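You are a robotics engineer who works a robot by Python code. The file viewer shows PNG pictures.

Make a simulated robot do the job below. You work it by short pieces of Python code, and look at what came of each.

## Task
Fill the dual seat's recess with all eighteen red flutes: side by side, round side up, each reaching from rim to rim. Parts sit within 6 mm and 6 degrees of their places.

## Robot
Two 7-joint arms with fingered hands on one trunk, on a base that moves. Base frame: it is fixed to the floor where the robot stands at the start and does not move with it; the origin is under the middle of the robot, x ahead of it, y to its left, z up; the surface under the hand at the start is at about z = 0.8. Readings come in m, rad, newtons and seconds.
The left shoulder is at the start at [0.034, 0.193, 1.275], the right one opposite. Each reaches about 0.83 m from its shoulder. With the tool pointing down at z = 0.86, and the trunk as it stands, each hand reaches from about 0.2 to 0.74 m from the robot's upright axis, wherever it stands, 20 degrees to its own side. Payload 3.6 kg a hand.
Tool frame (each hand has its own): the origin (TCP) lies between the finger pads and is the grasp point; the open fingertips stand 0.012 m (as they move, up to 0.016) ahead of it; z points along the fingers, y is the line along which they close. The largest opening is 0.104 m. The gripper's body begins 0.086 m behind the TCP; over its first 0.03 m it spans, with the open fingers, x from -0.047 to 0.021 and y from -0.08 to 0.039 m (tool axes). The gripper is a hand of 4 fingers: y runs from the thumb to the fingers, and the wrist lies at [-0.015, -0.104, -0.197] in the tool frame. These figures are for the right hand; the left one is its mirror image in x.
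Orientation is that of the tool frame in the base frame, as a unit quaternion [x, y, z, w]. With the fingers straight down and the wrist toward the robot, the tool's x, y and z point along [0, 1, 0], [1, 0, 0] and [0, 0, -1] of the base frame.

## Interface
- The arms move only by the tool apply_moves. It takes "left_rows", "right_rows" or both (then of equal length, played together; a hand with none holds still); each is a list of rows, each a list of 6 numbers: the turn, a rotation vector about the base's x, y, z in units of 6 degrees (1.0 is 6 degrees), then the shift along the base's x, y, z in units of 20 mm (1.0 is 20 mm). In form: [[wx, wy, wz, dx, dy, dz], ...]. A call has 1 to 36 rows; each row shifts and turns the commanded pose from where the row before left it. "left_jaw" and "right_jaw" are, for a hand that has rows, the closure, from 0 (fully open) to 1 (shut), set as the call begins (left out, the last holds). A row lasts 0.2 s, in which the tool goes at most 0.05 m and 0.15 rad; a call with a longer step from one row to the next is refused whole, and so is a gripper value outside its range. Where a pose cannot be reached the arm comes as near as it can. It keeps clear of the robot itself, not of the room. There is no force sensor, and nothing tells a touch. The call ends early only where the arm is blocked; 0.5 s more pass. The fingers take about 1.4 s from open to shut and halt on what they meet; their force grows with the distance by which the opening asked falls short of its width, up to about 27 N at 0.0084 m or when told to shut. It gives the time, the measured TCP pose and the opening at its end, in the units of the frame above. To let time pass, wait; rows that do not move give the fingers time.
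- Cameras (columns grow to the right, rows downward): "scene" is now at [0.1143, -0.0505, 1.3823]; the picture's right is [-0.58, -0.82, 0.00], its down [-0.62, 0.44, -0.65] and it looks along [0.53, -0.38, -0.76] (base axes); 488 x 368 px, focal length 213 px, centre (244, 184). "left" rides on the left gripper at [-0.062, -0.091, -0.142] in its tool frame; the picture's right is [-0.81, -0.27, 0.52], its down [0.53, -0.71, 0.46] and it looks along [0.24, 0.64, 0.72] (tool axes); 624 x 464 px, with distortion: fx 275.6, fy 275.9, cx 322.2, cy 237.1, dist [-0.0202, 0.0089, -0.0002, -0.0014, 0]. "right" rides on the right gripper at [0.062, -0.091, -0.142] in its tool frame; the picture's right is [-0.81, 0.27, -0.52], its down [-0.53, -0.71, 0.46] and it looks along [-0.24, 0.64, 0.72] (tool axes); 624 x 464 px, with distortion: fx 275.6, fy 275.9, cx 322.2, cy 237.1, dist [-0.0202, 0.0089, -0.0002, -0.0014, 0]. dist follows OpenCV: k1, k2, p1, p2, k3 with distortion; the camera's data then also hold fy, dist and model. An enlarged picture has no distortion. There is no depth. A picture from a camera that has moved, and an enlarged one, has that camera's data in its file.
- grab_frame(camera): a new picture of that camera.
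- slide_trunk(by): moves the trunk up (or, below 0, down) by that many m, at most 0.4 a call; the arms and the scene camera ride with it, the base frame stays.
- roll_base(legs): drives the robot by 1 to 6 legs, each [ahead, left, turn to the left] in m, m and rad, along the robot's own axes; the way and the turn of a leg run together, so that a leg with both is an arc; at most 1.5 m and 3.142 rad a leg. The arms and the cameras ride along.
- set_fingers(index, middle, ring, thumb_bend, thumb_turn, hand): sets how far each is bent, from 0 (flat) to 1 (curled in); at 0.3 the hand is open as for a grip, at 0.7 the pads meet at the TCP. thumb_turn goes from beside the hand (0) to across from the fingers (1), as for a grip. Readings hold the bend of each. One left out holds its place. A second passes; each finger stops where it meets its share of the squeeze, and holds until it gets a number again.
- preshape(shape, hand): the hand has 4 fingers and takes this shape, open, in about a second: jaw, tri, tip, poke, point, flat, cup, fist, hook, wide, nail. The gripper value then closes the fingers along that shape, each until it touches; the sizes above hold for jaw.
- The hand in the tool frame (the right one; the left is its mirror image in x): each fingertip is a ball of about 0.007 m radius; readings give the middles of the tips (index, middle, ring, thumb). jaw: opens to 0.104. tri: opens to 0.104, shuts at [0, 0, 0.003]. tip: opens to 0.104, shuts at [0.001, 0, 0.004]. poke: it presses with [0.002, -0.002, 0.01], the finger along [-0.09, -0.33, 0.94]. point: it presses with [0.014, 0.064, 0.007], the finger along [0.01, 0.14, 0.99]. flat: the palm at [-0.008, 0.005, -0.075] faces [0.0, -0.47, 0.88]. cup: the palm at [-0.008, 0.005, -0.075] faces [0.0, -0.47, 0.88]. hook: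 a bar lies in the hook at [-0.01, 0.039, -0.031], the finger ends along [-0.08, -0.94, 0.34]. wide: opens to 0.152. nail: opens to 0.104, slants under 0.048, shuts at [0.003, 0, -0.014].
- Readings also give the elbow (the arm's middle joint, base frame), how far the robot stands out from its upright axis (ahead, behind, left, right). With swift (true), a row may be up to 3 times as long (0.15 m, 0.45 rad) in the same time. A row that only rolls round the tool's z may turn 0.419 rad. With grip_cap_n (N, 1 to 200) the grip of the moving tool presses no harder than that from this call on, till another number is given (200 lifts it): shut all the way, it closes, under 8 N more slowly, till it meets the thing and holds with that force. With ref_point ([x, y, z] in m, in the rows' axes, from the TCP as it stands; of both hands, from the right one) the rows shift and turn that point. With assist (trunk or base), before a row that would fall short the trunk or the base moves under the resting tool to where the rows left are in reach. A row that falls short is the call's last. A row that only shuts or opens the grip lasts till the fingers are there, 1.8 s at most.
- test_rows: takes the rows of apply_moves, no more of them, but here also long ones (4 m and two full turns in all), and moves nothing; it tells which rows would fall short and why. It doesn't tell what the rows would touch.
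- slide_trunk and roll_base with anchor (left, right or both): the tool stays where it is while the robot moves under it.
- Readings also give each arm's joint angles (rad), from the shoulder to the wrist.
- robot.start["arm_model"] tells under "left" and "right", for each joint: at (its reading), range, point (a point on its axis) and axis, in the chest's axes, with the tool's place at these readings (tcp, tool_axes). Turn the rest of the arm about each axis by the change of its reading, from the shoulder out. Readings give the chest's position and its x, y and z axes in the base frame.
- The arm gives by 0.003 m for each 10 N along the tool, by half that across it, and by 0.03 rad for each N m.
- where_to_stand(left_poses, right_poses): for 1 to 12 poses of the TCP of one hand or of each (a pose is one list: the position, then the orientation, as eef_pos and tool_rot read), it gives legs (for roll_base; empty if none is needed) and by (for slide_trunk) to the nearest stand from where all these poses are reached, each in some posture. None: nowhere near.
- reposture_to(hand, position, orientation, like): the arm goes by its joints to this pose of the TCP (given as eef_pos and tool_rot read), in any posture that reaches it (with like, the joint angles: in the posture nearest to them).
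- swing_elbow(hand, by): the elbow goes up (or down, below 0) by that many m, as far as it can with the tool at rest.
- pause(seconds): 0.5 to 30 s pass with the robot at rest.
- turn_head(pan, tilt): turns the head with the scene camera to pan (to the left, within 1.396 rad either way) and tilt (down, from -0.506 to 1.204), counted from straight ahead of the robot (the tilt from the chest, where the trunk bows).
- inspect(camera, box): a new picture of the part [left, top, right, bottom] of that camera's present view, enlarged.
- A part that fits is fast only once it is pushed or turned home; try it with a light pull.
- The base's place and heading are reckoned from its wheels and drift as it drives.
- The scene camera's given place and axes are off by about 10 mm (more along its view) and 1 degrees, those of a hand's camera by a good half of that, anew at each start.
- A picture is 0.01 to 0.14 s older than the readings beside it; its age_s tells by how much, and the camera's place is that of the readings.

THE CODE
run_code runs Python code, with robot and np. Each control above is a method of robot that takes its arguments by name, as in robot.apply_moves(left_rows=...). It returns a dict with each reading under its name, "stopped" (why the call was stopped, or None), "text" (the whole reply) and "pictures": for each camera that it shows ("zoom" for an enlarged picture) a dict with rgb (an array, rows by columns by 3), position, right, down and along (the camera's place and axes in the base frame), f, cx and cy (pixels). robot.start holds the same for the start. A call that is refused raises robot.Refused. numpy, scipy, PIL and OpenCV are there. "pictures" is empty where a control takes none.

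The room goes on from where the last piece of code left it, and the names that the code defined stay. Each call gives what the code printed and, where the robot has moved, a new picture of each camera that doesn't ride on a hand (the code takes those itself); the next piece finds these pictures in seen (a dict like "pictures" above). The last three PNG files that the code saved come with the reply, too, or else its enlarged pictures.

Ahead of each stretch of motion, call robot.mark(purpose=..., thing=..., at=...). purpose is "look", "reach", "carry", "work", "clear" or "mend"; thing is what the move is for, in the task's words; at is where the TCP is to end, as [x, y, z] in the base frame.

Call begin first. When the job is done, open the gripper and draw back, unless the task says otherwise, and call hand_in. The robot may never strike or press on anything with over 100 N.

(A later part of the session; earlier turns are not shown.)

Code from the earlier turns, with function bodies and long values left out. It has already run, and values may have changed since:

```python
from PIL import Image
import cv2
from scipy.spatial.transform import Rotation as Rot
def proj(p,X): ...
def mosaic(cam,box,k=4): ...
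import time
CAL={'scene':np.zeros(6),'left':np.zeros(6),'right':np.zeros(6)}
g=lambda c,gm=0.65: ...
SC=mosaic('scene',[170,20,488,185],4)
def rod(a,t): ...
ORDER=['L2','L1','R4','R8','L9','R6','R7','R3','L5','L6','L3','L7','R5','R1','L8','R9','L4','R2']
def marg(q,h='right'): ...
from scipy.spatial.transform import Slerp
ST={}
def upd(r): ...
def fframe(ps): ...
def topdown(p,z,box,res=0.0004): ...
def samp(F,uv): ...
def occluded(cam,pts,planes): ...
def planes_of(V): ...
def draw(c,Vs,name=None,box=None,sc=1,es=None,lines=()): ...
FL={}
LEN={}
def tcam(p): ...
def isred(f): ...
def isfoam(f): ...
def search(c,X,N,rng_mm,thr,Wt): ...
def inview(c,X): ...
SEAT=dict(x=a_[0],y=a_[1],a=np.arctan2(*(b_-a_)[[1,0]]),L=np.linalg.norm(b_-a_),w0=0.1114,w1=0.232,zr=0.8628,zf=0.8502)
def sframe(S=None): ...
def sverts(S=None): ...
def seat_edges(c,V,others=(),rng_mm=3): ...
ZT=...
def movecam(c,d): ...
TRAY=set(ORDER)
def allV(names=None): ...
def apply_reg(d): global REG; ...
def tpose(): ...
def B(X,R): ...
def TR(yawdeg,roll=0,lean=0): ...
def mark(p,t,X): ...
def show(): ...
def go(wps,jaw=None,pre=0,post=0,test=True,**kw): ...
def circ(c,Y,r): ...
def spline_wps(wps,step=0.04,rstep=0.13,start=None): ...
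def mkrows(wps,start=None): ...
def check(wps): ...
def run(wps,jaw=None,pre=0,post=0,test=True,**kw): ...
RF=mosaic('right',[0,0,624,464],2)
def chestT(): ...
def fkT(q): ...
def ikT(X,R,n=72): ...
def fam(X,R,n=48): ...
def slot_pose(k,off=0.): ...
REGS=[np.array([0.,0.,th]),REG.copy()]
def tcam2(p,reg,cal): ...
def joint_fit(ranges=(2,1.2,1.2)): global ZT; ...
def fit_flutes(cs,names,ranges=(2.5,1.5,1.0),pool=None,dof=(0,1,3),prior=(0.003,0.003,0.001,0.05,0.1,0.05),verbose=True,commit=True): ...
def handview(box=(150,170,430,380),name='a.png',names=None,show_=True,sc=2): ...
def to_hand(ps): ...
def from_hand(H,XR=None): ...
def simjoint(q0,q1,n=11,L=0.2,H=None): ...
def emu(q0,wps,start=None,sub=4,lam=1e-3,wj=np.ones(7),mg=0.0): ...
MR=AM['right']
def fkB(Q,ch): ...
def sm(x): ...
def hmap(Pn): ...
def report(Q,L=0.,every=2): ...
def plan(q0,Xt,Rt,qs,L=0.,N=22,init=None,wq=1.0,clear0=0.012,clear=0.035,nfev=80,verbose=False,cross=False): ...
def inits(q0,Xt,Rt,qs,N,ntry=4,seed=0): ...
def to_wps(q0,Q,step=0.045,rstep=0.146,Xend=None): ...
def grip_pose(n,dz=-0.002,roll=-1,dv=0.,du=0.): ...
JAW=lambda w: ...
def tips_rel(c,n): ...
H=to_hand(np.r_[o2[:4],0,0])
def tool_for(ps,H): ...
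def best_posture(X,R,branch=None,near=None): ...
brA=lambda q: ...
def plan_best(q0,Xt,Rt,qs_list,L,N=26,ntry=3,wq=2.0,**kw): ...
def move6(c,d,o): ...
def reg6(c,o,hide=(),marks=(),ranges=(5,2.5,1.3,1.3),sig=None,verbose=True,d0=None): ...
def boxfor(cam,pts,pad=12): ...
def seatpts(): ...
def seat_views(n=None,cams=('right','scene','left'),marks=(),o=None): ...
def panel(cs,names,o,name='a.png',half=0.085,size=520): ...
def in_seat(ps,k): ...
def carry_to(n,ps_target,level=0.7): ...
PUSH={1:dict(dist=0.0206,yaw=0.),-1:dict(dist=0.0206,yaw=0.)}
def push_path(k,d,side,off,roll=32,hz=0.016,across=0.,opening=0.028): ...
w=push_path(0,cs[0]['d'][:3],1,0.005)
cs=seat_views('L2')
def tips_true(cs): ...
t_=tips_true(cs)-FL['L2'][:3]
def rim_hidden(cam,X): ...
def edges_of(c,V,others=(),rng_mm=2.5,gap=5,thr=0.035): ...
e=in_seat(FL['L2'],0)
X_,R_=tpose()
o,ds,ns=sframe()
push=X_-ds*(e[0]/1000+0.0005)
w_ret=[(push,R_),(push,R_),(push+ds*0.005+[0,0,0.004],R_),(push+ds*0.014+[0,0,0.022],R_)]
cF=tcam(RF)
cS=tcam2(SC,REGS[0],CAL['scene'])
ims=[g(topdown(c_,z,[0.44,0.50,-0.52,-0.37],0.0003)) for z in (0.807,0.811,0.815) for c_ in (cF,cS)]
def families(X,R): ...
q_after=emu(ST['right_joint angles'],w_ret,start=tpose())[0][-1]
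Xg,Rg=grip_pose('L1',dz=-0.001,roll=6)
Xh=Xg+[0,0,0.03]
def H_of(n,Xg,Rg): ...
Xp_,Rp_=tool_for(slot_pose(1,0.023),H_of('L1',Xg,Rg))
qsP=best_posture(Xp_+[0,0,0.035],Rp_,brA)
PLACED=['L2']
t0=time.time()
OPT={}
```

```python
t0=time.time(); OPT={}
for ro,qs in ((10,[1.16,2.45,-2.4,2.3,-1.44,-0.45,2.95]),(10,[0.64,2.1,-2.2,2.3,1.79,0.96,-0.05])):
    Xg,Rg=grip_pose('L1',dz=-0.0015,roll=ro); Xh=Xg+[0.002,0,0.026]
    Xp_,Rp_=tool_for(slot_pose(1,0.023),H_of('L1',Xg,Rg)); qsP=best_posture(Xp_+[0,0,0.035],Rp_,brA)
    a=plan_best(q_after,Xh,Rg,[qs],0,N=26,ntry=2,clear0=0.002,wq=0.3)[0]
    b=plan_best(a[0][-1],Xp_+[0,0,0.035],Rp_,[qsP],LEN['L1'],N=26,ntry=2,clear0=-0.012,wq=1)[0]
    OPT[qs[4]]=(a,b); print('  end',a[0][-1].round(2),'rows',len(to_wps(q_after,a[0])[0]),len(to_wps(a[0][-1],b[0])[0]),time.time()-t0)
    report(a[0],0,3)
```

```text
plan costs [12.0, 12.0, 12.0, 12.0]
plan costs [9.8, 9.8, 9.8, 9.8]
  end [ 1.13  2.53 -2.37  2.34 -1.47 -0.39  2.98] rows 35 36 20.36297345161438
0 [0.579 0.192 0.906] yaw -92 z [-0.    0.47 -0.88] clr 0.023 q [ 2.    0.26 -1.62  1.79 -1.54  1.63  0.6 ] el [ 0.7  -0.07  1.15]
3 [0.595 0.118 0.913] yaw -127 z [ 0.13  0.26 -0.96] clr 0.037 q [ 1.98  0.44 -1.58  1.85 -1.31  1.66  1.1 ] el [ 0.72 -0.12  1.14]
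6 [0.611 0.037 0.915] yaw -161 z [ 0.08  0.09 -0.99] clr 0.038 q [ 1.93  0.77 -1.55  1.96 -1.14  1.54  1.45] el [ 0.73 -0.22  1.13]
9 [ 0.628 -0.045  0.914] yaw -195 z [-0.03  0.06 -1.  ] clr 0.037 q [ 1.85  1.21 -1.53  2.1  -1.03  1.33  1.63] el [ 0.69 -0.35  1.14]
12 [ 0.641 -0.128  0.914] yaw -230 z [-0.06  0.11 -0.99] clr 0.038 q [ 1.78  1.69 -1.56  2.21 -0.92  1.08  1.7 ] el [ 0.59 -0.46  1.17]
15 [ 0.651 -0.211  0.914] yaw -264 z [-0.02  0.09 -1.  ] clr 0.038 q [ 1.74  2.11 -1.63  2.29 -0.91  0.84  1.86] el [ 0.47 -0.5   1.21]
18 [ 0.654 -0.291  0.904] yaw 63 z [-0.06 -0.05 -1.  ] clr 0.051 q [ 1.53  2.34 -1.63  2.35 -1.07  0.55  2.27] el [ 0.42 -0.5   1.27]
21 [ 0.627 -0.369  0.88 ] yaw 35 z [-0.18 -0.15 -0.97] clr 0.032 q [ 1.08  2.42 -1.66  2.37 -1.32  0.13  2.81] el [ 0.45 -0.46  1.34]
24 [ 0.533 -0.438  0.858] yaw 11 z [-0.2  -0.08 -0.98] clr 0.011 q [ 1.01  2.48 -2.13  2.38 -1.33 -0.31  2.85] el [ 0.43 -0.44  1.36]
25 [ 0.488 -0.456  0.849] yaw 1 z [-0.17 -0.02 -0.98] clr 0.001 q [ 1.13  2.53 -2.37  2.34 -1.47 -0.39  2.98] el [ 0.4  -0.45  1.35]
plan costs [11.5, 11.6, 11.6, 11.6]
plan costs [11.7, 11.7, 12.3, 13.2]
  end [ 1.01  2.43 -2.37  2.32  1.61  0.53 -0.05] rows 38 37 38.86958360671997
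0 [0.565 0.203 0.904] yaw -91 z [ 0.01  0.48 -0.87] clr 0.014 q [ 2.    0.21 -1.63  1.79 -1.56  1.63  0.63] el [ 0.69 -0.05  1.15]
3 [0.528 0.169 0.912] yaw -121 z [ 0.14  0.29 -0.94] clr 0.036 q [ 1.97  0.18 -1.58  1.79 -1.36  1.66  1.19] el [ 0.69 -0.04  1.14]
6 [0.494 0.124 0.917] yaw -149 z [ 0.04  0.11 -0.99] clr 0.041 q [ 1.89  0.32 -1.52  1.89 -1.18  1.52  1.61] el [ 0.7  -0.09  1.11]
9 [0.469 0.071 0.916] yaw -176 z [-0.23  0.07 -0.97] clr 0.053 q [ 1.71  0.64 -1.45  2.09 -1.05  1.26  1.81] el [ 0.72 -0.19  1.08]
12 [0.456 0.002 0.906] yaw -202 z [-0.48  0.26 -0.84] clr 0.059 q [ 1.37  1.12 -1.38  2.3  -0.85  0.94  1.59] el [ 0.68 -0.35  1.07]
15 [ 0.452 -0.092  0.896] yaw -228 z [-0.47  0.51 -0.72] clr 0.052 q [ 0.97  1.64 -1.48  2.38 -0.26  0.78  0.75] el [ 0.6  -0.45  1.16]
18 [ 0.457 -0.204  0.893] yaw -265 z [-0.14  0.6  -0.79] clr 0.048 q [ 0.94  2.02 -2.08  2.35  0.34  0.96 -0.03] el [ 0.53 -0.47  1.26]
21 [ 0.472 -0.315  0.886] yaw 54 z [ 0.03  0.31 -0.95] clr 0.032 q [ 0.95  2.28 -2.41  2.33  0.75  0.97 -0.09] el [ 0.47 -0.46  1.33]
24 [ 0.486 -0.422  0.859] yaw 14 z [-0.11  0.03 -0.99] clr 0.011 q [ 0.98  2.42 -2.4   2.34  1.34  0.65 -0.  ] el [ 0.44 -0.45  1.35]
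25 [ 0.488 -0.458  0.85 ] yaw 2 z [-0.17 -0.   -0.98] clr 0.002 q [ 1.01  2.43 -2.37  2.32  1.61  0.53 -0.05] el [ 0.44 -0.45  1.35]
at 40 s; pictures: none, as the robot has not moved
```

```python
r=run(w_ret[:2]); mark('clear','the shortest flute',w_ret[-1][0]); r=run(w_ret[2:])
def qnow():
    q=np.array(ST['right_joint angles']); rg=MR['range']; return np.clip(q,rg[:,0]+0.002,rg[:,1]-0.002)
def travel(Q,q0,jaw=None,lead=(),tail=(),**kw):
    """run a planned joint path as rows, shifted so that it starts at the read pose"""
    wps,Qr=to_wps(q0,Q); wps=list(lead)+wps+list(tail)
    Qe,err=emu(qnow(),wps,start=tpose())
    print('rows',len(wps),'emu err',round(err.max(),4),'end',Qe[-1].round(2),'dev',np.abs(Qe[len(lead):len(lead)+len(Qr)]-Qr).max().round(2))
    if len(wps)<=36: return run(wps,jaw=jaw,**kw)
    h=len(wps)-36 if len(wps)-36>=4 else 4
    t=check(wps[:36]); assert 'every row' in t,t
    run(wps[:h],jaw=jaw,**kw); return run(wps[h:],**kw)
Xg,Rg=grip_pose('L1',dz=-0.0015,roll=10); Xh=Xg+[0.002,0,0.026]
q0=qnow(); Q,_,_,cst=plan(q0,Xh,Rg,[1.16,2.45,-2.4,2.3,-1.44,-0.45,2.95],L=0,N=26,init=OPT[-1.44][0][0],cross=True,clear0=0.003,wq=0.3); print(cst)
mark('reach','the second flute',Xg)
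r=travel(Q,q0,jaw=JAW(0.031))
def survey(names=None,name='b.png'):
    p=mosaic('scene',boxfor('scene',seatpts()),4); c=reg6(tcam(p),np.array([0.6,0.05,0.86]),verbose=False)
    names=names or PLACED; fit_flutes([c],names,pool=PLACED,dof=(0,1,3),ranges=(4,2,1.2),prior=(.005,.005,.003,.05,.05,.05),verbose=False)
    print('seat check',np.round(c['d']*1000,1),{ORDER.index(n):in_seat(FL[n],ORDER.index(n))[[0,1,3]].tolist() for n in names})
    if name: draw(c,list(allV(PLACED).values()),name)
    return c
FL['L2']=slot_pose(0); c_=survey()
p,c=handview(show_=False); o1=tips_rel(c,'L1'); FL['L1']=o1[:4].copy(); p,c=handview(names=['L1','L3'])
```

```text
t 40.1 T [0.5723 0.2276 0.8823] yaw -80.36 z [-0.088   0.5207 -0.8492] open 0.026 q [1.97, 0.192, -1.658, 1.714, -1.644, 1.566, 0.4] elbow [ 0.69 -0.05  1.13]
t 41.1 T [0.5763 0.2108 0.9029] yaw -80.5 z [-0.0856  0.5213 -0.8491] open 0.026 q [2.004, 0.248, -1.628, 1.792, -1.611, 1.595, 0.421] elbow [ 0.7  -0.06  1.15]
12.03717569271208
rows 35 emu err 0.0001 end [ 1.11  2.51 -2.37  2.34 -1.46 -0.42  2.98] dev 0.03
t 48.8 T [ 0.4874 -0.457   0.8499] yaw 1.57 z [-0.1744 -0.0262 -0.9843] open 0.028 q [1.047, 2.468, -2.374, 2.344, -1.456, -0.492, 2.997] elbow [ 0.42 -0.45  1.35]
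seat check [ 0.2 -0.2 -0.   0.2 -0.   0.1] {0: [-0.2, -0.3, 0.5]}
L1 shift mm [-1.  -0.4 -0.2] deg [-0.16  0.    0.  ] sd [0.2 0.1 0.6 2.4] n 56 res 0.18
tips (along, across, over the round centre) mm [[-9.4, 24.5, 18.5], [8.1, 26.3, 19.6], [-1.2, -19.7, 29.0]]
at 49 s; pictures: scene, b.png, a.png
```

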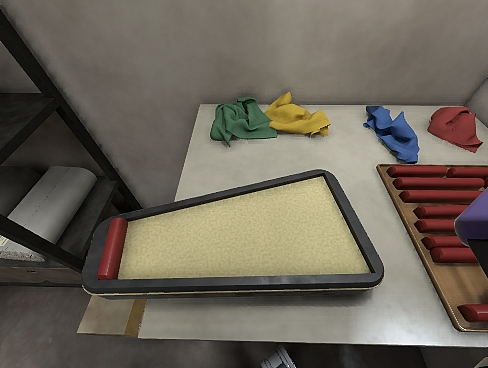

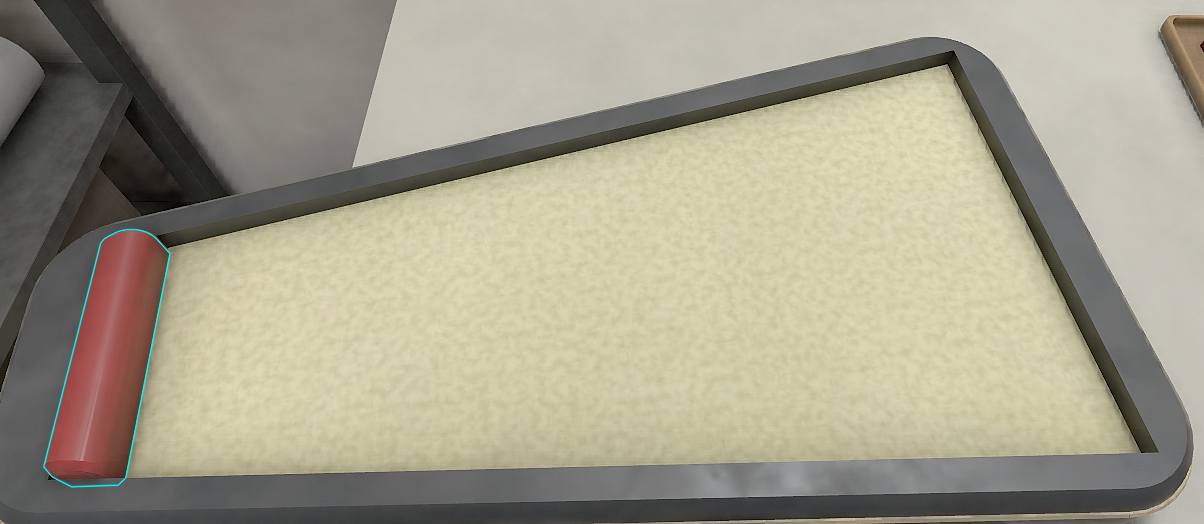

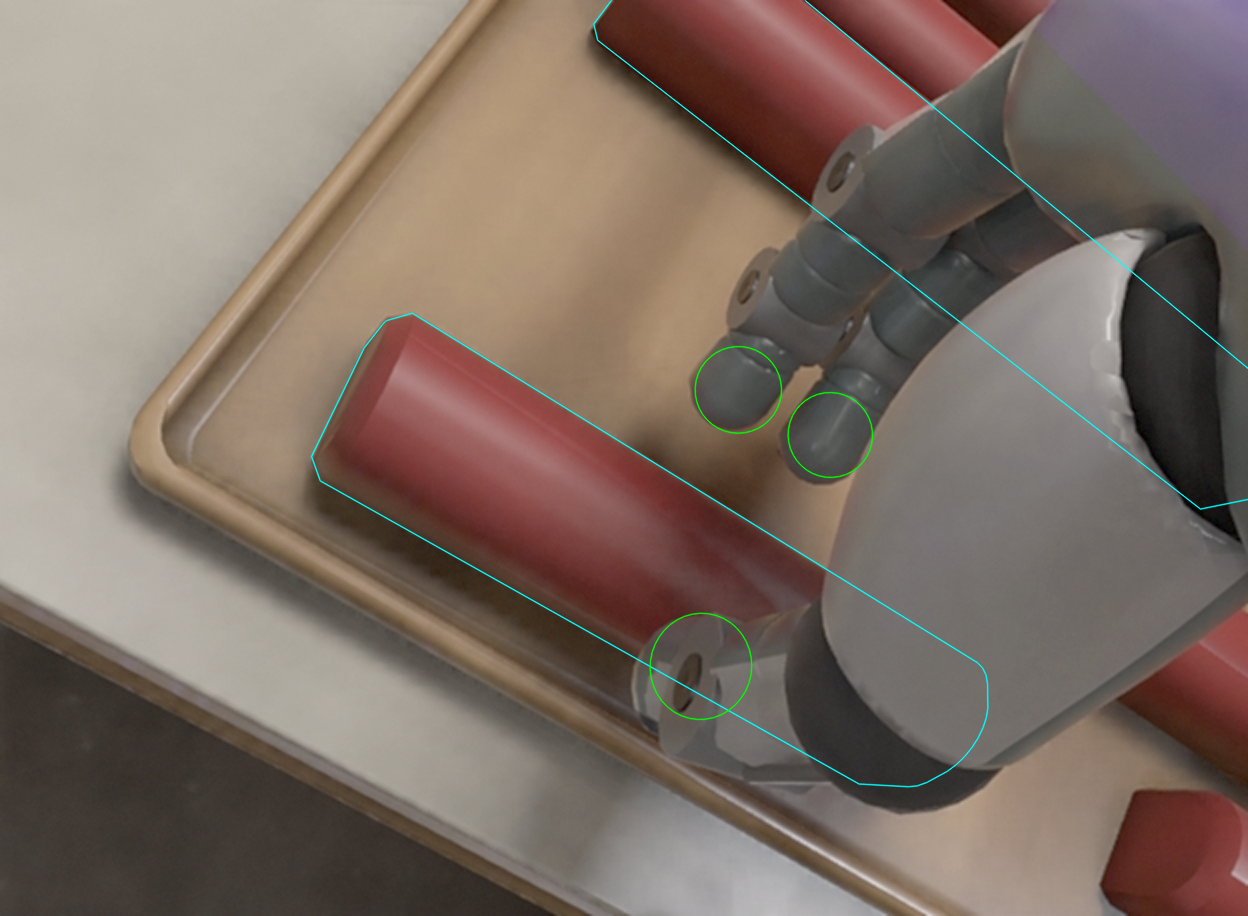

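```python
def grip_pose(n,dz=-0.002,roll=-1,dv=0.,du=0.,z=None):
    ps=FL[n]; yaw=np.degrees(ps[3]); yaw=(yaw+90)%180-90
    R=TR(yaw,roll); X=np.array([ps[0],ps[1],(z or ZT)+0.0154+dz])-R@[du,dv-0.0005,0.003]
    return X,R
def close_on(n,cap=9):
    global H
    upd(robot.apply_moves(right_rows=[[0.]*6],right_jaw=1.0,grip_cap_n=cap)); show()
    p,c=handview(show_=False); o1=tips_rel(c,n); FL[n]=o1[:4].copy(); H=to_hand(o1); return c
def in_hand(n,name='a.png'):
    global H
    FL[n]=from_hand(H); TRAY.discard(n)
    p,c=handview(box=(100,130,450,390),name=name,names=[n],sc=1.3); o2=fit_flutes([c],[n],pool=[n],dof=range(6),prior=(.002,.002,.002,.05,.03,.03))[n]; H=to_hand(o2); print('in hand',H[0],'opening',ST['right_opening'])
    assert ST['right_opening']>0.012,'slipped'
X,R=grip_pose('L1',dz=-0.001,roll=10,z=o1[2])
r=run([(X+[0,0,0.018],R),(X+[0,0,0.009],R),(X+[0,0,0.003],R),(X,R)])
p,c=handview(show_=False); o1=tips_rel(c,'L1'); FL['L1']=o1[:4].copy()
close_on('L1')
mark('carry','the second flute',slot_pose(1)[:3]+[0,0,0.018])
X_,R_=tpose()
r=run([(X_+[0,0,0.008],R_),(X_+[0.004,0,0.022],R_),(X_+[0.018,0,0.036],R_)]); in_hand('L1')
```

```text
t 50.0 T [ 0.485  -0.4574  0.823 ] yaw 1.57 z [-0.1739 -0.0076 -0.9847] open 0.028 q [1.185, 2.438, -2.443, 2.285, -1.438, -0.447, 2.946] elbow [ 0.41 -0.47  1.33]
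L1 shift mm [ 2.3  0.2 -0.2] deg [0.14 0.   0.  ] sd [0.1 0.1 0.3 3. ] n 55 res 0.25
tips (along, across, over the round centre) mm [[-9.0, 19.8, -8.0], [8.6, 21.5, -7.2], [-0.7, -24.4, 2.3]]
t 51.3 T [ 0.4852 -0.4575  0.823 ] yaw 1.57 z [-0.1739 -0.0076 -0.9847] open 0.0184 q [1.185, 2.44, -2.443, 2.285, -1.436, -0.447, 2.946] elbow [ 0.41 -0.47  1.33]
L1 shift mm [-0.5  0.6  0.5] deg [0.3 0.  0. ] sd [0.1 0.2 0.4 4.5] n 25 res 0.35
tips (along, across, over the round centre) mm [[-9.2, 14.2, -7.5], [9.5, 15.7, -6.1], [0.7, -20.6, 0.5]]
Traceback (most recent call last):
  File "code55", line 21, in <module>
    r=run([(X_+[0,0,0.008],R_),(X_+[0.004,0,0.022],R_),(X_+[0.018,0,0.036],R_)]); in_hand('L1')
  File "code31", line 22, in run
    if 'every row is in reach' not in t: raise RuntimeError(t)
                                         ^^^^^^^^^^^^^^^^^^^^^
RuntimeError: right hand would fall short: row 3 (row 3: joint 2, 7 at its end (1 is at the shoulder); short by 0.011 m and 0.017 rad; another posture of the arm reaches the last pose; with assist the robot looks for a place from which the rows are in reach)
right fingertips at the last pose, as now bent (base frame): [[0.311, -0.612, 0.852], [0.306, -0.631, 0.853], [0.288, -0.641, 0.921], [0.274, -0.61, 0.86]]
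at 51 s; pictures: scene, 309_zoom.png, 311_zoom.png
```

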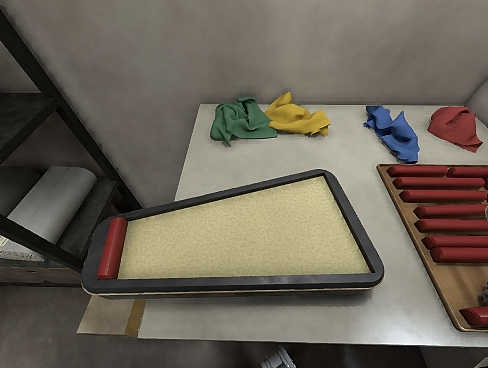

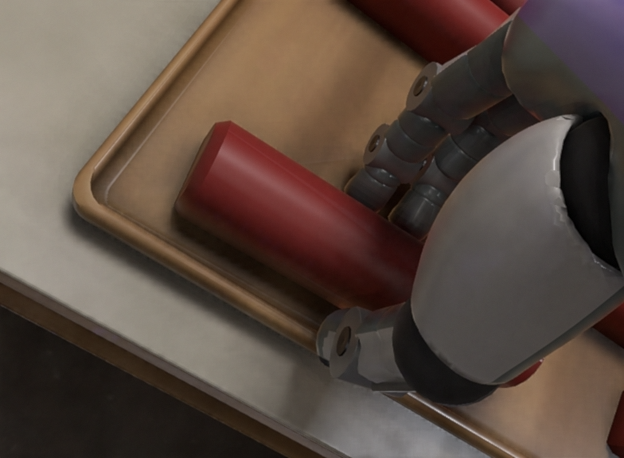

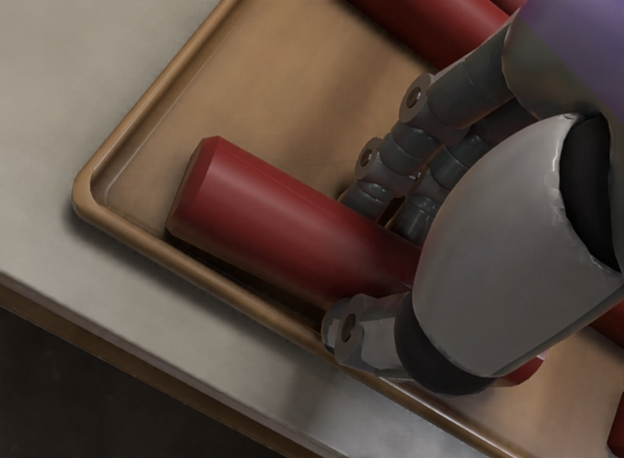

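```python
def close_fit(n):
    global H
    p,c=handview(show_=False); X_,R_=tpose(); t=np.array(ST['right_fingertips']); mid=X_+R_@((t[0]+t[1])/4+t[3]/2); o_,Rf=fframe(FL[n])
    FL[n][:2]+=(Rf[:,1]*((mid-o_)@Rf[:,1]))[:2]
    fit_flutes([c],[n],ranges=(4,2),verbose=False); o1=tips_rel(c,n); FL[n]=o1[:4].copy(); H=to_hand(o1); return c
def close_on(n,cap=9):
    upd(robot.apply_moves(right_rows=[[0.]*6],right_jaw=1.0,grip_cap_n=cap)); show(); return close_fit(n)
close_fit('L1')
X_,R_=tpose(); Z=lambda a:rod([0,0,1],np.radians(a))
for a,dx in ((3,0.018),(6,0.018),(6,0.03),(10,0.03)):
    w=[(X_+[0,0,0.008],R_),(X_+[0.005,0.001,0.02],Z(a/2)@R_),(X_+[dx,0.005,0.034],Z(a)@R_)]
    Qe,err=emu(qnow(),w,start=tpose()); print(a,dx,err.round(4),Qe[-1].round(2),check(w))
```

```text
L1 shift mm [-0.   0.1  0.2] deg [0.02 0.   0.  ] sd [0.1 0.1 0.3 2.4] n 55 res 0.23
tips (along, across, over the round centre) mm [[-8.9, 16.7, -7.6], [9.8, 17.3, -6.2], [-0.8, -18.4, 0.4]]
3 0.018 [0.     0.0023 0.0058] [ 1.14  2.57 -2.3   2.35 -1.51 -0.31  3.  ] every row is in reach
6 0.018 [0.     0.0037 0.0086] [ 1.14  2.57 -2.29  2.35 -1.56 -0.3   3.  ] right hand would fall short: row 3 (row 3: joint 2, 7 at its end (1 is at the shoulder); short by 0.018 m and 0.052 rad; another posture of the arm reaches the last pose; with assist the robot looks for a place from which the rows are in reach)
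6 0.03 [0.     0.0037 0.0077] [ 1.16  2.57 -2.25  2.34 -1.53 -0.26  3.  ] right hand would fall short: row 3 (row 3: joint 2, 7 at its end (1 is at the shoulder); short by 0.027 m and 0.052 rad; another posture of the arm reaches the last pose; with assist the robot looks for a place from which the rows are in reach)
10 0.03 [0.     0.0055 0.0119] [ 1.05  2.48 -2.25  2.34 -1.55 -0.39  3.  ] right hand would fall short: row 3 (row 3: joint 2, 7 at its end (1 is at the shoulder); short by 0.027 m and 0.087 rad; another posture of the arm reaches the last pose; with assist the robot looks for a place from which the rows are in reach)
at 51 s; pictures: scene, 314_zoom.png
```

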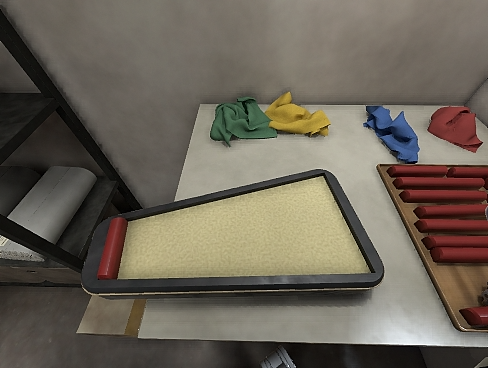

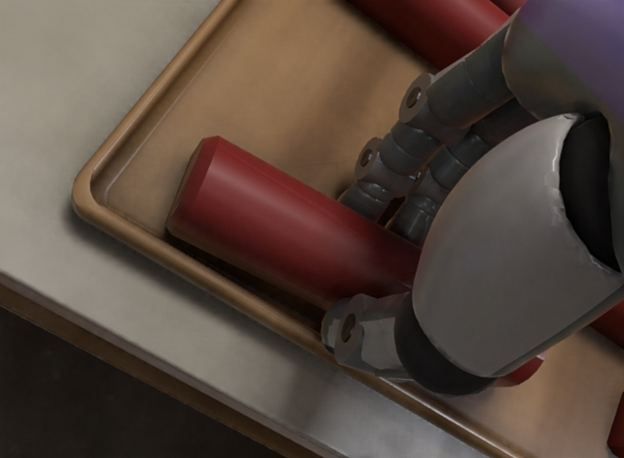

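```python
HELD=[None]
def hmap(Pn):
    o,d,n=sframe(); s=(Pn[...,:2]-o[:2])@d[:2]; v=np.abs((Pn[...,:2]-o[:2])@n[:2])
    out=np.maximum(np.maximum(-0.045-s,s-0.505),v-(0.056+0.128*s+0.03))
    top=0.8645+0.0155*sm((len(PLACED)*0.0261+0.02-s)/0.02+0.5)*(len(PLACED)>0)
    nm=[k for k in TRAY if k!=HELD[0]]; h=np.full(s.shape,0.814)
    if nm:
        C=np.array([FL[k][:2] for k in nm]); Lh=np.array([LEN[k]/2 for k in nm])
        dd=np.maximum(np.abs(Pn[...,0:1]-C[:,0])-0.03,np.abs(Pn[...,1:2]-C[:,1])-Lh-0.012).min(-1)
        h=h+0.022*sm(1-dd/0.03)
    h=h+(top-h)*sm(1-out/0.05)
    h=h+np.maximum(0,0.865-h)*sm((Pn[...,0]-0.84)/0.04)
    return h+(0.925-h)*sm((0.45-Pn[...,0])/0.03)*sm((-0.49-Pn[...,1])/0.03)
HELD[0]='L1'
lead=[(X_+[0,0,0.008],R_)]; q1=emu(qnow(),lead,start=tpose())[0][-1]
Xp_,Rp_=tool_for(slot_pose(1,0.024),H); Xh=Xp_+[0,0,0.035]; qsP=best_posture(Xh,Rp_,brA)
Q,_,_,cst=plan(q1,Xh,Rp_,qsP,L=LEN['L1'],N=26,init=OPT[-1.44][1][0],cross=True,clear0=-0.004,clear=0.028,wq=1.5); print(cst)
report(Q,LEN['L1'],1)
wps,Qr=to_wps(q1,Q); print(len(wps),check((lead+wps)[:36]))
```

```text
9.928359375914189
0 [ 0.518 -0.441  0.847] yaw 12 z [-0.25 -0.09 -0.97] clr 0.001 q [ 0.99  2.44 -2.16  2.37 -1.34 -0.31  2.85] el [ 0.44 -0.45  1.35]
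1 [ 0.552 -0.424  0.864] yaw 21 z [-0.29 -0.16 -0.95] clr 0.006 q [ 0.86  2.45 -1.9   2.39 -1.28 -0.17  2.83] el [ 0.47 -0.43  1.37]
2 [ 0.583 -0.404  0.873] yaw 28 z [-0.3  -0.19 -0.94] clr 0.015 q [ 0.89  2.46 -1.72  2.39 -1.3   0.01  2.86] el [ 0.47 -0.43  1.37]
3 [ 0.609 -0.381  0.881] yaw 35 z [-0.27 -0.2  -0.94] clr 0.021 q [ 1.03  2.44 -1.63  2.37 -1.27  0.2   2.78] el [ 0.45 -0.45  1.35]
4 [ 0.626 -0.357  0.889] yaw 43 z [-0.22 -0.17 -0.96] clr 0.026 q [ 1.2   2.43 -1.6   2.36 -1.18  0.35  2.61] el [ 0.43 -0.46  1.33]
5 [ 0.637 -0.332  0.898] yaw 51 z [-0.16 -0.12 -0.98] clr 0.042 q [ 1.37  2.42 -1.61  2.35 -1.09  0.48  2.41] el [ 0.41 -0.48  1.3 ]
6 [ 0.642 -0.308  0.907] yaw 60 z [-0.1  -0.04 -0.99] clr 0.028 q [ 1.53  2.41 -1.64  2.34 -0.99  0.59  2.21] el [ 0.4  -0.49  1.27]
7 [ 0.643 -0.282  0.914] yaw 69 z [-0.05  0.05 -1.  ] clr 0.028 q [ 1.68  2.38 -1.69  2.32 -0.9   0.69  2.03] el [ 0.39 -0.5   1.24]
8 [ 0.642 -0.255  0.918] yaw 79 z [-0.02  0.14 -0.99] clr 0.03 q [ 1.79  2.34 -1.74  2.3  -0.83  0.78  1.86] el [ 0.4  -0.51  1.21]
9 [ 0.64  -0.228  0.919] yaw 89 z [-0.02  0.23 -0.97] clr 0.028 q [ 1.88  2.26 -1.79  2.27 -0.77  0.87  1.72] el [ 0.42 -0.51  1.19]
10 [ 0.638 -0.201  0.919] yaw -260 z [-0.05  0.28 -0.96] clr 0.029 q [ 1.94  2.15 -1.83  2.23 -0.73  0.94  1.61] el [ 0.46 -0.51  1.18]
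11 [ 0.636 -0.173  0.918] yaw -249 z [-0.11  0.31 -0.94] clr 0.028 q [ 1.98  2.   -1.86  2.19 -0.69  1.01  1.53] el [ 0.5  -0.5   1.17]
12 [ 0.633 -0.146  0.919] yaw -237 z [-0.16  0.31 -0.94] clr 0.028 q [ 2.    1.84 -1.86  2.15 -0.68  1.08  1.47] el [ 0.55 -0.48  1.16]
13 [ 0.63  -0.118  0.919] yaw -226 z [-0.21  0.27 -0.94] clr 0.028 q [ 2.02  1.67 -1.85  2.11 -0.68  1.15  1.44] el [ 0.59 -0.46  1.16]
14 [ 0.628 -0.091  0.92 ] yaw -214 z [-0.23  0.22 -0.95] clr 0.028 q [ 2.03  1.49 -1.84  2.06 -0.71  1.21  1.42] el [ 0.64 -0.42  1.15]
15 [ 0.624 -0.064  0.921] yaw -202 z [-0.23  0.16 -0.96] clr 0.028 q [ 2.05  1.32 -1.82  2.02 -0.74  1.28  1.41] el [ 0.67 -0.38  1.16]
16 [ 0.62  -0.038  0.922] yaw -190 z [-0.2   0.1  -0.97] clr 0.028 q [ 2.07  1.15 -1.81  1.98 -0.78  1.34  1.38] el [ 0.7  -0.34  1.16]
17 [ 0.616 -0.012  0.922] yaw -178 z [-0.16  0.06 -0.99] clr 0.028 q [ 2.09  0.99 -1.8   1.93 -0.82  1.41  1.35] el [ 0.72 -0.29  1.16]
18 [0.612 0.013 0.922] yaw -167 z [-0.11  0.04 -0.99] clr 0.028 q [ 2.1   0.83 -1.8   1.89 -0.86  1.47  1.29] el [ 0.73 -0.24  1.17]
19 [0.607 0.037 0.922] yaw -155 z [-0.06  0.03 -1.  ] clr 0.028 q [ 2.12  0.69 -1.79  1.84 -0.91  1.53  1.22] el [ 0.73 -0.19  1.17]
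20 [0.603 0.062 0.92 ] yaw -143 z [-0.02  0.05 -1.  ] clr 0.027 q [ 2.12  0.55 -1.79  1.79 -0.96  1.59  1.13] el [ 0.73 -0.15  1.17]
21 [0.598 0.085 0.917] yaw -131 z [ 0.01  0.07 -1.  ] clr 0.024 q [ 2.13  0.44 -1.79  1.74 -1.02  1.64  1.01] el [ 0.72 -0.12  1.18]
22 [0.593 0.109 0.913] yaw -120 z [ 0.02  0.1  -0.99] clr 0.021 q [ 2.13  0.33 -1.79  1.69 -1.09  1.69  0.88] el [ 0.71 -0.08  1.18]
23 [0.589 0.132 0.909] yaw -108 z [ 0.02  0.13 -0.99] clr 0.018 q [ 2.13  0.23 -1.79  1.65 -1.16  1.73  0.73] el [ 0.7  -0.06  1.18]
24 [0.584 0.155 0.906] yaw -96 z [ 0.    0.16 -0.99] clr 0.015 q [ 2.13  0.15 -1.8   1.61 -1.23  1.75  0.57] el [ 0.68 -0.03  1.18]
25 [0.58  0.178 0.902] yaw -84 z [-0.02  0.17 -0.98] clr 0.012 q [ 2.14  0.07 -1.81  1.56 -1.31  1.77  0.4 ] el [ 0.67 -0.01  1.18]
36 every row is in reach
at 51 s; pictures: scene
```

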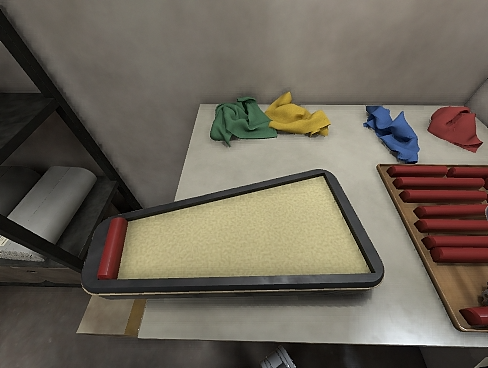

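```python
allw=lead+wps
r=run(allw[:2]); in_hand('L1',name='b.png')
r=run(allw[2:])
def measure_held(n,k,name='a.png'):
    global H
    assert ST['right_opening']>0.012,'slipped'
    FL[n]=from_hand(H); cs=seat_views(n,marks=PLACED[-3:]); FL[n][:3]+=cs[0]['d'][:3]
    fit_flutes(cs,[n],pool=[n]+PLACED,dof=range(6),ranges=(3,1.5,1.0),prior=(.003,.003,.003,.05,.05,.05)); print('slot',k,in_seat(FL[n],k))
    if name: panel(cs,[n],FL[n][:3],name,half=max(0.085,LEN[n]*0.6))
    return cs
cs=measure_held('L1',1)
```

```text
t 52.2 T [ 0.4972 -0.4486  0.8366] yaw 5.65 z [-0.2071 -0.035  -0.9777] open 0.0184 q [1.045, 2.414, -2.314, 2.334, -1.403, -0.44, 2.936] elbow [ 0.43 -0.46  1.34]
L1 shift mm [ 0.3 -1.1 -1.2] deg [-0.33 -0.78 -0.53] sd [ 0.1  0.1  0.4  5.1 13.4 12.8] n 69 res 0.21
in hand [-0.0016  0.0014  0.0169] opening 0.0184
t 59.8 T [0.581  0.1774 0.9023] yaw -83.5 z [-0.0225  0.1772 -0.9839] open 0.0187 q [2.115, 0.073, -1.784, 1.56, -1.335, 1.794, 0.401] elbow [ 0.67 -0.01  1.17]
right reg mm/mrad [-2.2 -2.2 -2.8 -0.9 -0.1  1.9] n 262 res 0.13
scene reg mm/mrad [ 0.  -0.2  0.1  0.1 -0.1  0.1] n 369 res 0.04
left reg mm/mrad [-0.  -0.4 -0.  -0.4  0.2  0.6] n 153 res 0.06
L1 shift mm [-0.7  2.9  4. ] deg [-1.29 -2.64 -1.31] sd [0.1 0.1 0.1 1.6 9.5 2.2] n 149 res 0.49
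slot 1 [23.8 -2.7 35.1 -1.6 -3.7 -1.8]
at 60 s; pictures: scene, b.png, a.png
```

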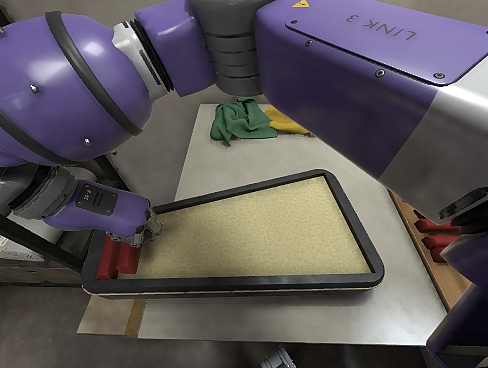

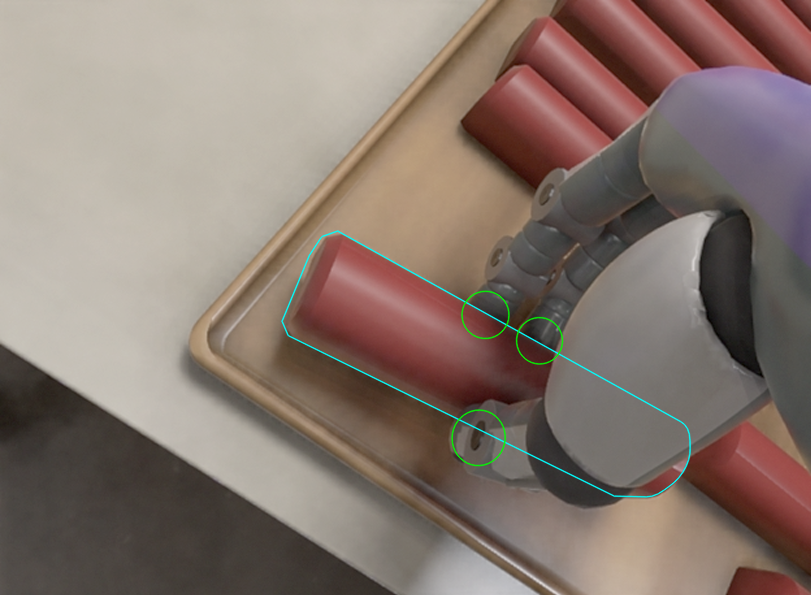

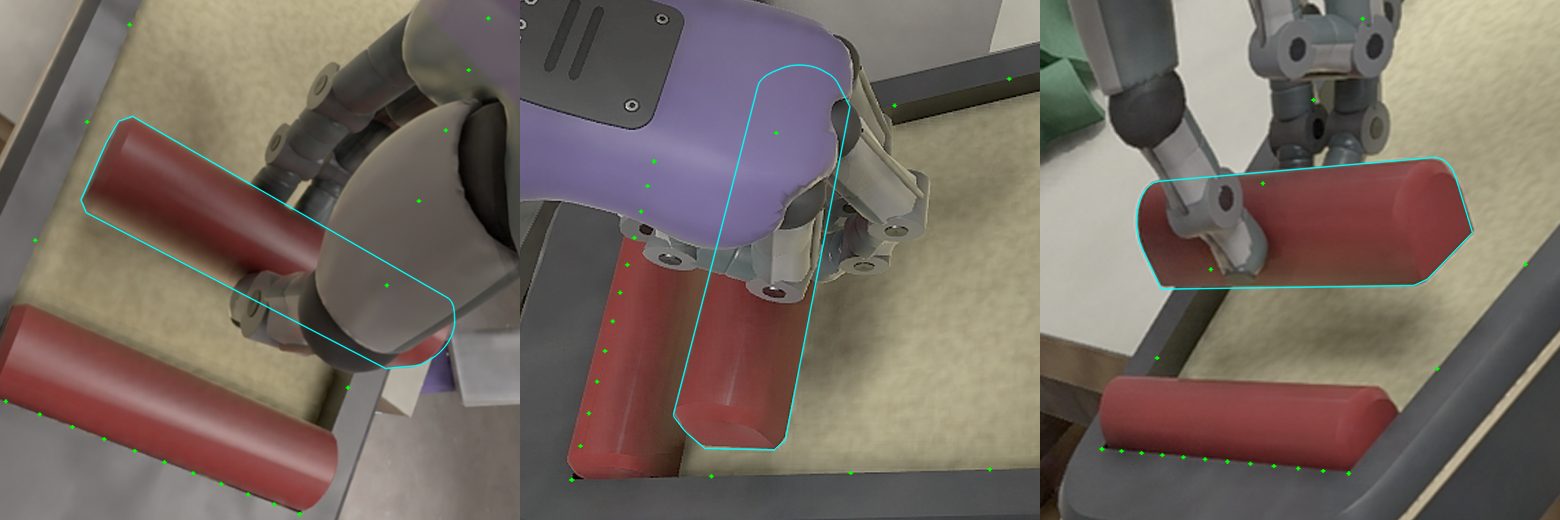

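```python
pr=cs[0]; raw=move6(pr,np.r_[-pr['d'][:3],0,0,0],FL['L1'][:3])
pR=mosaic('right',[0,0,624,464],2); cR_=tcam(pR); o_=FL['L1'][:3].copy()
a=reg6(cR_,o_,hide=['L1'],marks=[]); b=reg6(cR_,o_,hide=['L1'],marks=['L2']); b2=reg6(cR_,o_,hide=['L1'],marks=['L2'],d0=a['d'],ranges=(2,1.3))
keep=FL['L1'].copy()
for cc in ([a],[b2],cs[1:],[a]+cs[1:]):
    o=fit_flutes(cc,['L1'],pool=['L1','L2'],dof=range(6),ranges=(3,1.5,1.0),prior=(.003,.003,.003,.05,.05,.05),commit=False); print(in_seat(o['L1'],1))
e=seat_edges(a,sverts(),[planes_of(V) for V in allV(['L1','L2']).values()],1.3)
draw(a,list(allV(['L1','L2']).values()),'a.png',es=[e],lines=[sverts()[[0,1,2,3,0]]]);
```

```text
right reg mm/mrad [-0.8  0.7 -0.8  1.2  0.7 -0.3] n 182 res 0.07
right reg mm/mrad [-2.1 -2.2 -2.7 -0.5  0.5  1.7] n 259 res 0.13
right reg mm/mrad [-1.5 -2.  -1.9  1.2  0.6  0.1] n 245 res 0.1
L1 shift mm [1.4 2.4 0.1] deg [-0.84  0.83 -0.55] sd [ 0.1  0.4  0.4  6.1 30.5 13. ] n 52 res 0.28
[21.7 -0.9 35.2 -2.4 -2.8 -2.3]
L1 shift mm [ 0.7 -0.1 -0.9] deg [-0.68  0.56 -0.26] sd [ 0.1  0.5  0.4  6.8 31.1 14.5] n 45 res 0.3
[24.  -2.  34.2 -2.3 -3.1 -2. ]
L1 shift mm [ 0.5 -0.1 -0.1] deg [-0.6  -0.93  0.1 ] sd [0.1 0.1 0.1 2.  8.9 2.1] n 112 res 0.28
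[24.  -2.2 35.  -2.2 -4.6 -1.7]
L1 shift mm [ 0.5 -0.1 -0.1] deg [-0.56 -0.93  0.11] sd [0.1 0.1 0.1 2.  8.9 2. ] n 115 res 0.31
[24.  -2.2 35.  -2.2 -4.6 -1.7]
at 60 s; pictures: a.png
```

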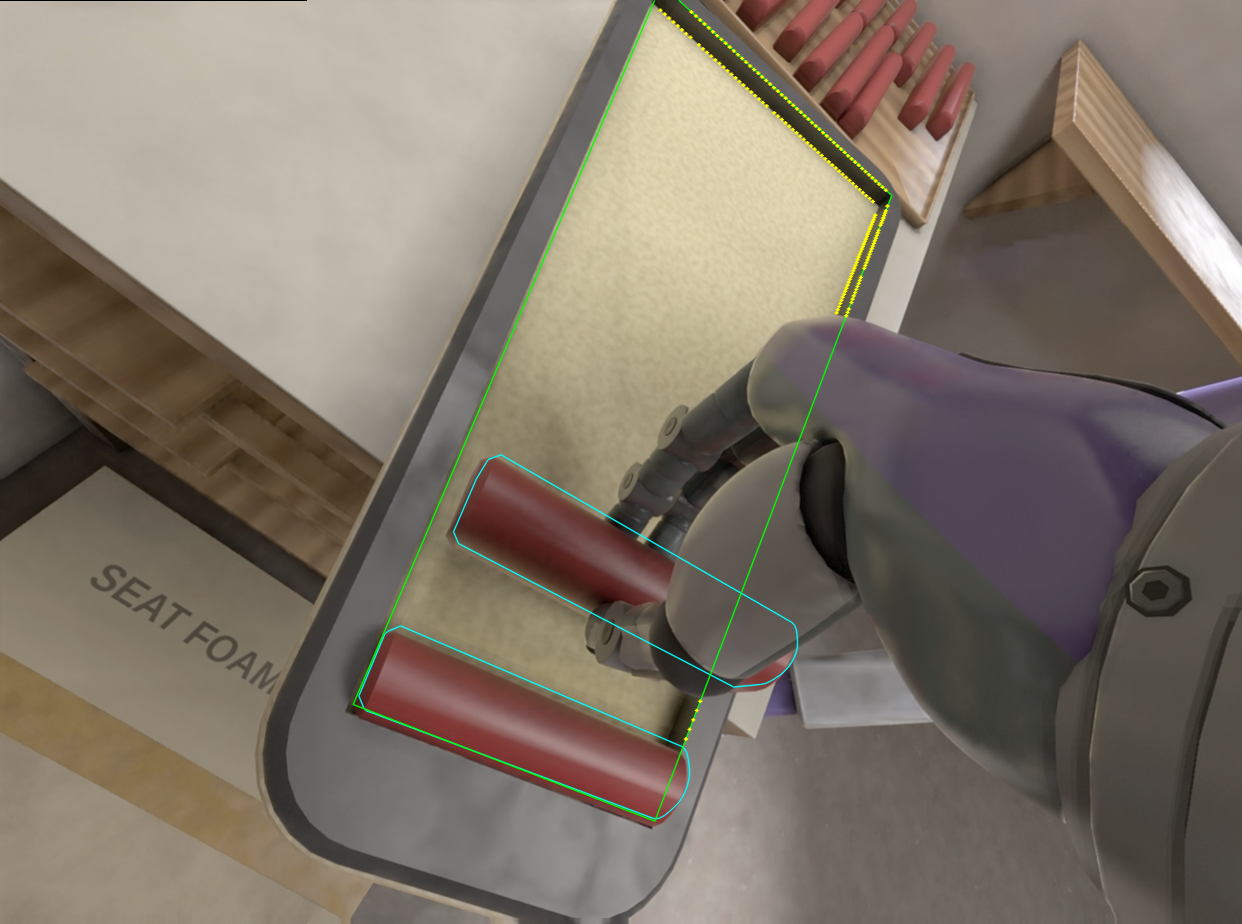

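```python
def seat_edges(c,V,others=(),rng_mm=3):
    cen=V[:4].mean(0); I=[];J=[];T=[];N=[];kind=[]
    for i in range(4):
        j=(i+1)%4; e=V[j]-V[i]; nin=np.cross([0,0,1],e); nin/=np.linalg.norm(nin)
        if nin@(cen-V[i])<0: nin=-nin
        dist=nin@(c['position']-V[i]); m=int(np.linalg.norm(e)/0.004)
        lst=[(0,0)] if dist<0 else ([(4,0),(0,1)] if dist>0.06 else [(4,0)])
        for o,kd in lst:
            t=np.linspace(0.03,0.97,m); X=V[i+o]*(1-t[:,None])+V[j+o]*t[:,None]; ok=inview(c,X)
            if not ok.any(): continue
            t,X=t[ok],X[ok]; u0=proj(c,X); tt=proj(c,X+e*0.002)-u0; n=tt[:,::-1]*[1,-1]/np.linalg.norm(tt,axis=1)[:,None]
            n*=-np.sign((n*(proj(c,X+nin*0.001)-u0)).sum(1))[:,None]
            I+=[i+o]*len(t);J+=[j+o]*len(t);T+=list(t);N+=list(n);kind+=[kd]*len(t)
    if len(I)<3: return None
    I,J,T,N,kind=map(np.array,(I,J,T,N,kind)); X=V[I]*(1-T[:,None])+V[J]*T[:,None]; ok=np.ones(len(I),bool)
    for pl in others: ok&=~occluded(c['position'],X,pl)
    if rng_mm>1.6: ok&=kind==0
    if ok.sum()<3: return None
    I,J,T,N,kind,X=[a[ok] for a in (I,J,T,N,kind,X)]
    Tg,pk,w,sc=search(c,X,N,rng_mm,0.035,np.ones(len(I)))
    fi=samp(c['lin'],(Tg-3.5*N)[:,None])[:,0]; fo=samp(c['lin'],(Tg+3*N)[:,None])[:,0]
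    ok=pk&np.where(kind==0,isfoam(fi)&(fo[:,1]<0.75*fi[:,1])&~isred(fo),(fi.max(1)<90)&(fo.max(1)<110)&~isred(fi)&~isred(fo))
    if ok.sum()<3: return None
    return dict(I=I[ok],J=J[ok],T=T[ok,None],N=N[ok],Tg=Tg[ok],w=w[ok],sc=sc[ok])
cs[0]=reg6(cR_,o_,hide=['L1'],marks=['L2'])
fit_flutes(cs,['L1'],pool=['L1','L2'],dof=range(6),ranges=(2,1.2,1.0),prior=(.003,.003,.003,.05,.05,.05)); print(in_seat(FL['L1'],1))
def set_down(n,k,off=0.024,h=0.0005,level=0.8,name='a.png'):
    tg=slot_pose(k,off); tg[2]+=h; X,R=carry_to(n,tg,level)
    run([(X+[0,0,0.021],R),(X+[0,0,0.01],R),(X+[0,0,0.003],R),(X,R)])
    FL[n]=tg.copy(); cs=seat_views(n,marks=PLACED[-3:])
    fit_flutes(cs,[n],pool=[n]+PLACED,dof=range(6),ranges=(4,2,1.2),prior=(.003,.003,.003,.05,.05,.05)); print('down',k,in_seat(FL[n],k))
    if name: panel(cs,[n],FL[n][:3],name,half=max(0.085,LEN[n]*0.6))
    return cs
cs=set_down('L1',1)
```

```text
right reg mm/mrad [-1.8 -2.2 -2.4 -0.   0.7  0.9] n 328 res 0.13
L1 shift mm [ 0.4 -0.  -0.1] deg [-0.36 -0.51  0.04] sd [0.1 0.1 0.1 1.7 8.8 2. ] n 148 res 0.36
[23.9 -2.3 35.  -2.  -4.2 -1.7]
t 60.9 T [0.5813 0.1804 0.8691] yaw -81.34 z [-0.0013  0.1177 -0.993 ] open 0.0194 q [2.059, 0.007, -1.847, 1.475, -1.386, 1.799, 0.354] elbow [ 0.66 -0.    1.15]
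right reg mm/mrad [-2.  -1.6 -1.3 -1.  -1.1 -1.4] n 330 res 0.12
scene reg mm/mrad [ 0.1 -0.2 -0.   0.2 -0.   0.2] n 392 res 0.05
left reg mm/mrad [ 0.  -0.3 -0.  -0.4  0.2  0.6] n 144 res 0.06
L1 shift mm [-0.6  0.2  0.2] deg [ 1.63 -0.47 -0.13] sd [ 0.1  0.2  0.1  1.8 11.1  3. ] n 106 res 0.36
down 1 [23.7 -0.6  0.7  1.6 -0.5 -0.1]
at 61 s; pictures: scene, a.png
```

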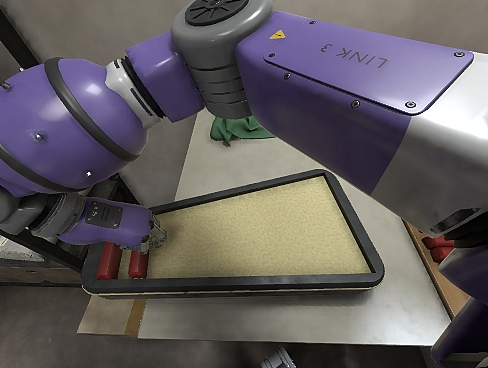

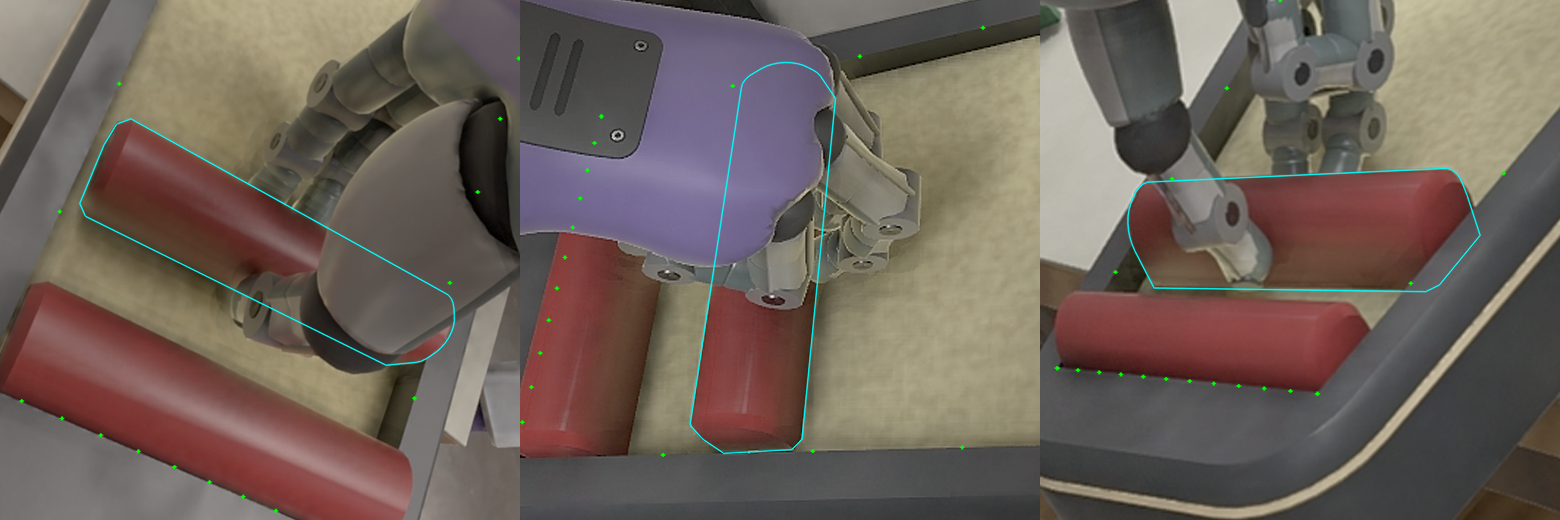

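```python
NAME=lambda k:'flute %d of 18 by length'%(k+1)
def push_home(n,k,cs,side=1,first=0.003,goal=-0.0005,name='a.png',opening=0.028,roll=32,hz=0.016):
    mark('work',NAME(k),slot_pose(k)[:3]+[0,0,0.03])
    run(push_path(k,cs[0]['d'][:3],side,first,roll=roll,opening=opening,hz=hz),jaw=JAW(opening),pre=1)
    FL[n]=slot_pose(k,first); cs=seat_views(n,marks=PLACED[-3:-1])
    fit_flutes(cs,[n],pool=[n]+PLACED,dof=(0,1,3),ranges=(5,3,2,1.2),prior=(.005,.005,.003,.05,.05,.05)); e=in_seat(FL[n],k)
    o,ds,ns=sframe(); t_=tips_true(cs)-FL[n][:3]; print('pushed',k,e,'tips',np.round(np.c_[t_@ds,t_@ns,t_[:,2]]*1000,1).tolist())
    if name: panel(cs,[n],FL[n][:3],name,half=max(0.085,LEN[n]*0.6))
    return e,cs
def finish(n,k,e,goal=-0.0005):
    X_,R_=tpose(); o,ds,ns=sframe(); rest=e[0]/1000-goal; P_=X_
    if rest>0.0008:
        P_=X_-ds*rest; run([(P_,R_)]); 
    FL[n]=slot_pose(k,min(goal,e[0]/1000)); PLACED.append(n); HELD[0]=None
    P_,R_=tpose(); mark('clear',NAME(k),P_+ds*0.014+[0,0,0.022])
    return [(P_+ds*0.005+[0,0,0.005],R_),(P_+ds*0.012+[0,0,0.02],R_)]
e,cs=push_home('L1',1,cs)
```

```text
t 63.5 T [0.5786 0.1965 0.8825] yaw -80.28 z [-0.0867  0.5212 -0.849 ] open 0.0293 q [2.065, 0.271, -1.772, 1.834, -1.587, 1.459, 0.433] elbow [ 0.7  -0.07  1.16]
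right reg mm/mrad [-1.5 -0.8 -0.9  0.8  0.  -0.1] n 129 res 0.05
scene reg mm/mrad [ 0.1 -0.2 -0.   0.1 -0.   0.1] n 390 res 0.05
left reg mm/mrad [ 0.  -0.2 -0.  -0.3  0.1  0.4] n 133 res 0.06
L1 shift mm [-0.5 -1.1  0. ] deg [-0.25  0.    0.  ] sd [0.1 0.  1.1] n 114 res 0.33
pushed 1 [ 3.9 -0.7  0.  -0.2  0.   0. ] tips [[20.3, 10.6, 16.0], [19.8, -7.5, 15.2], [-15.9, 1.5, 38.7]]
at 64 s; pictures: scene, a.png
```

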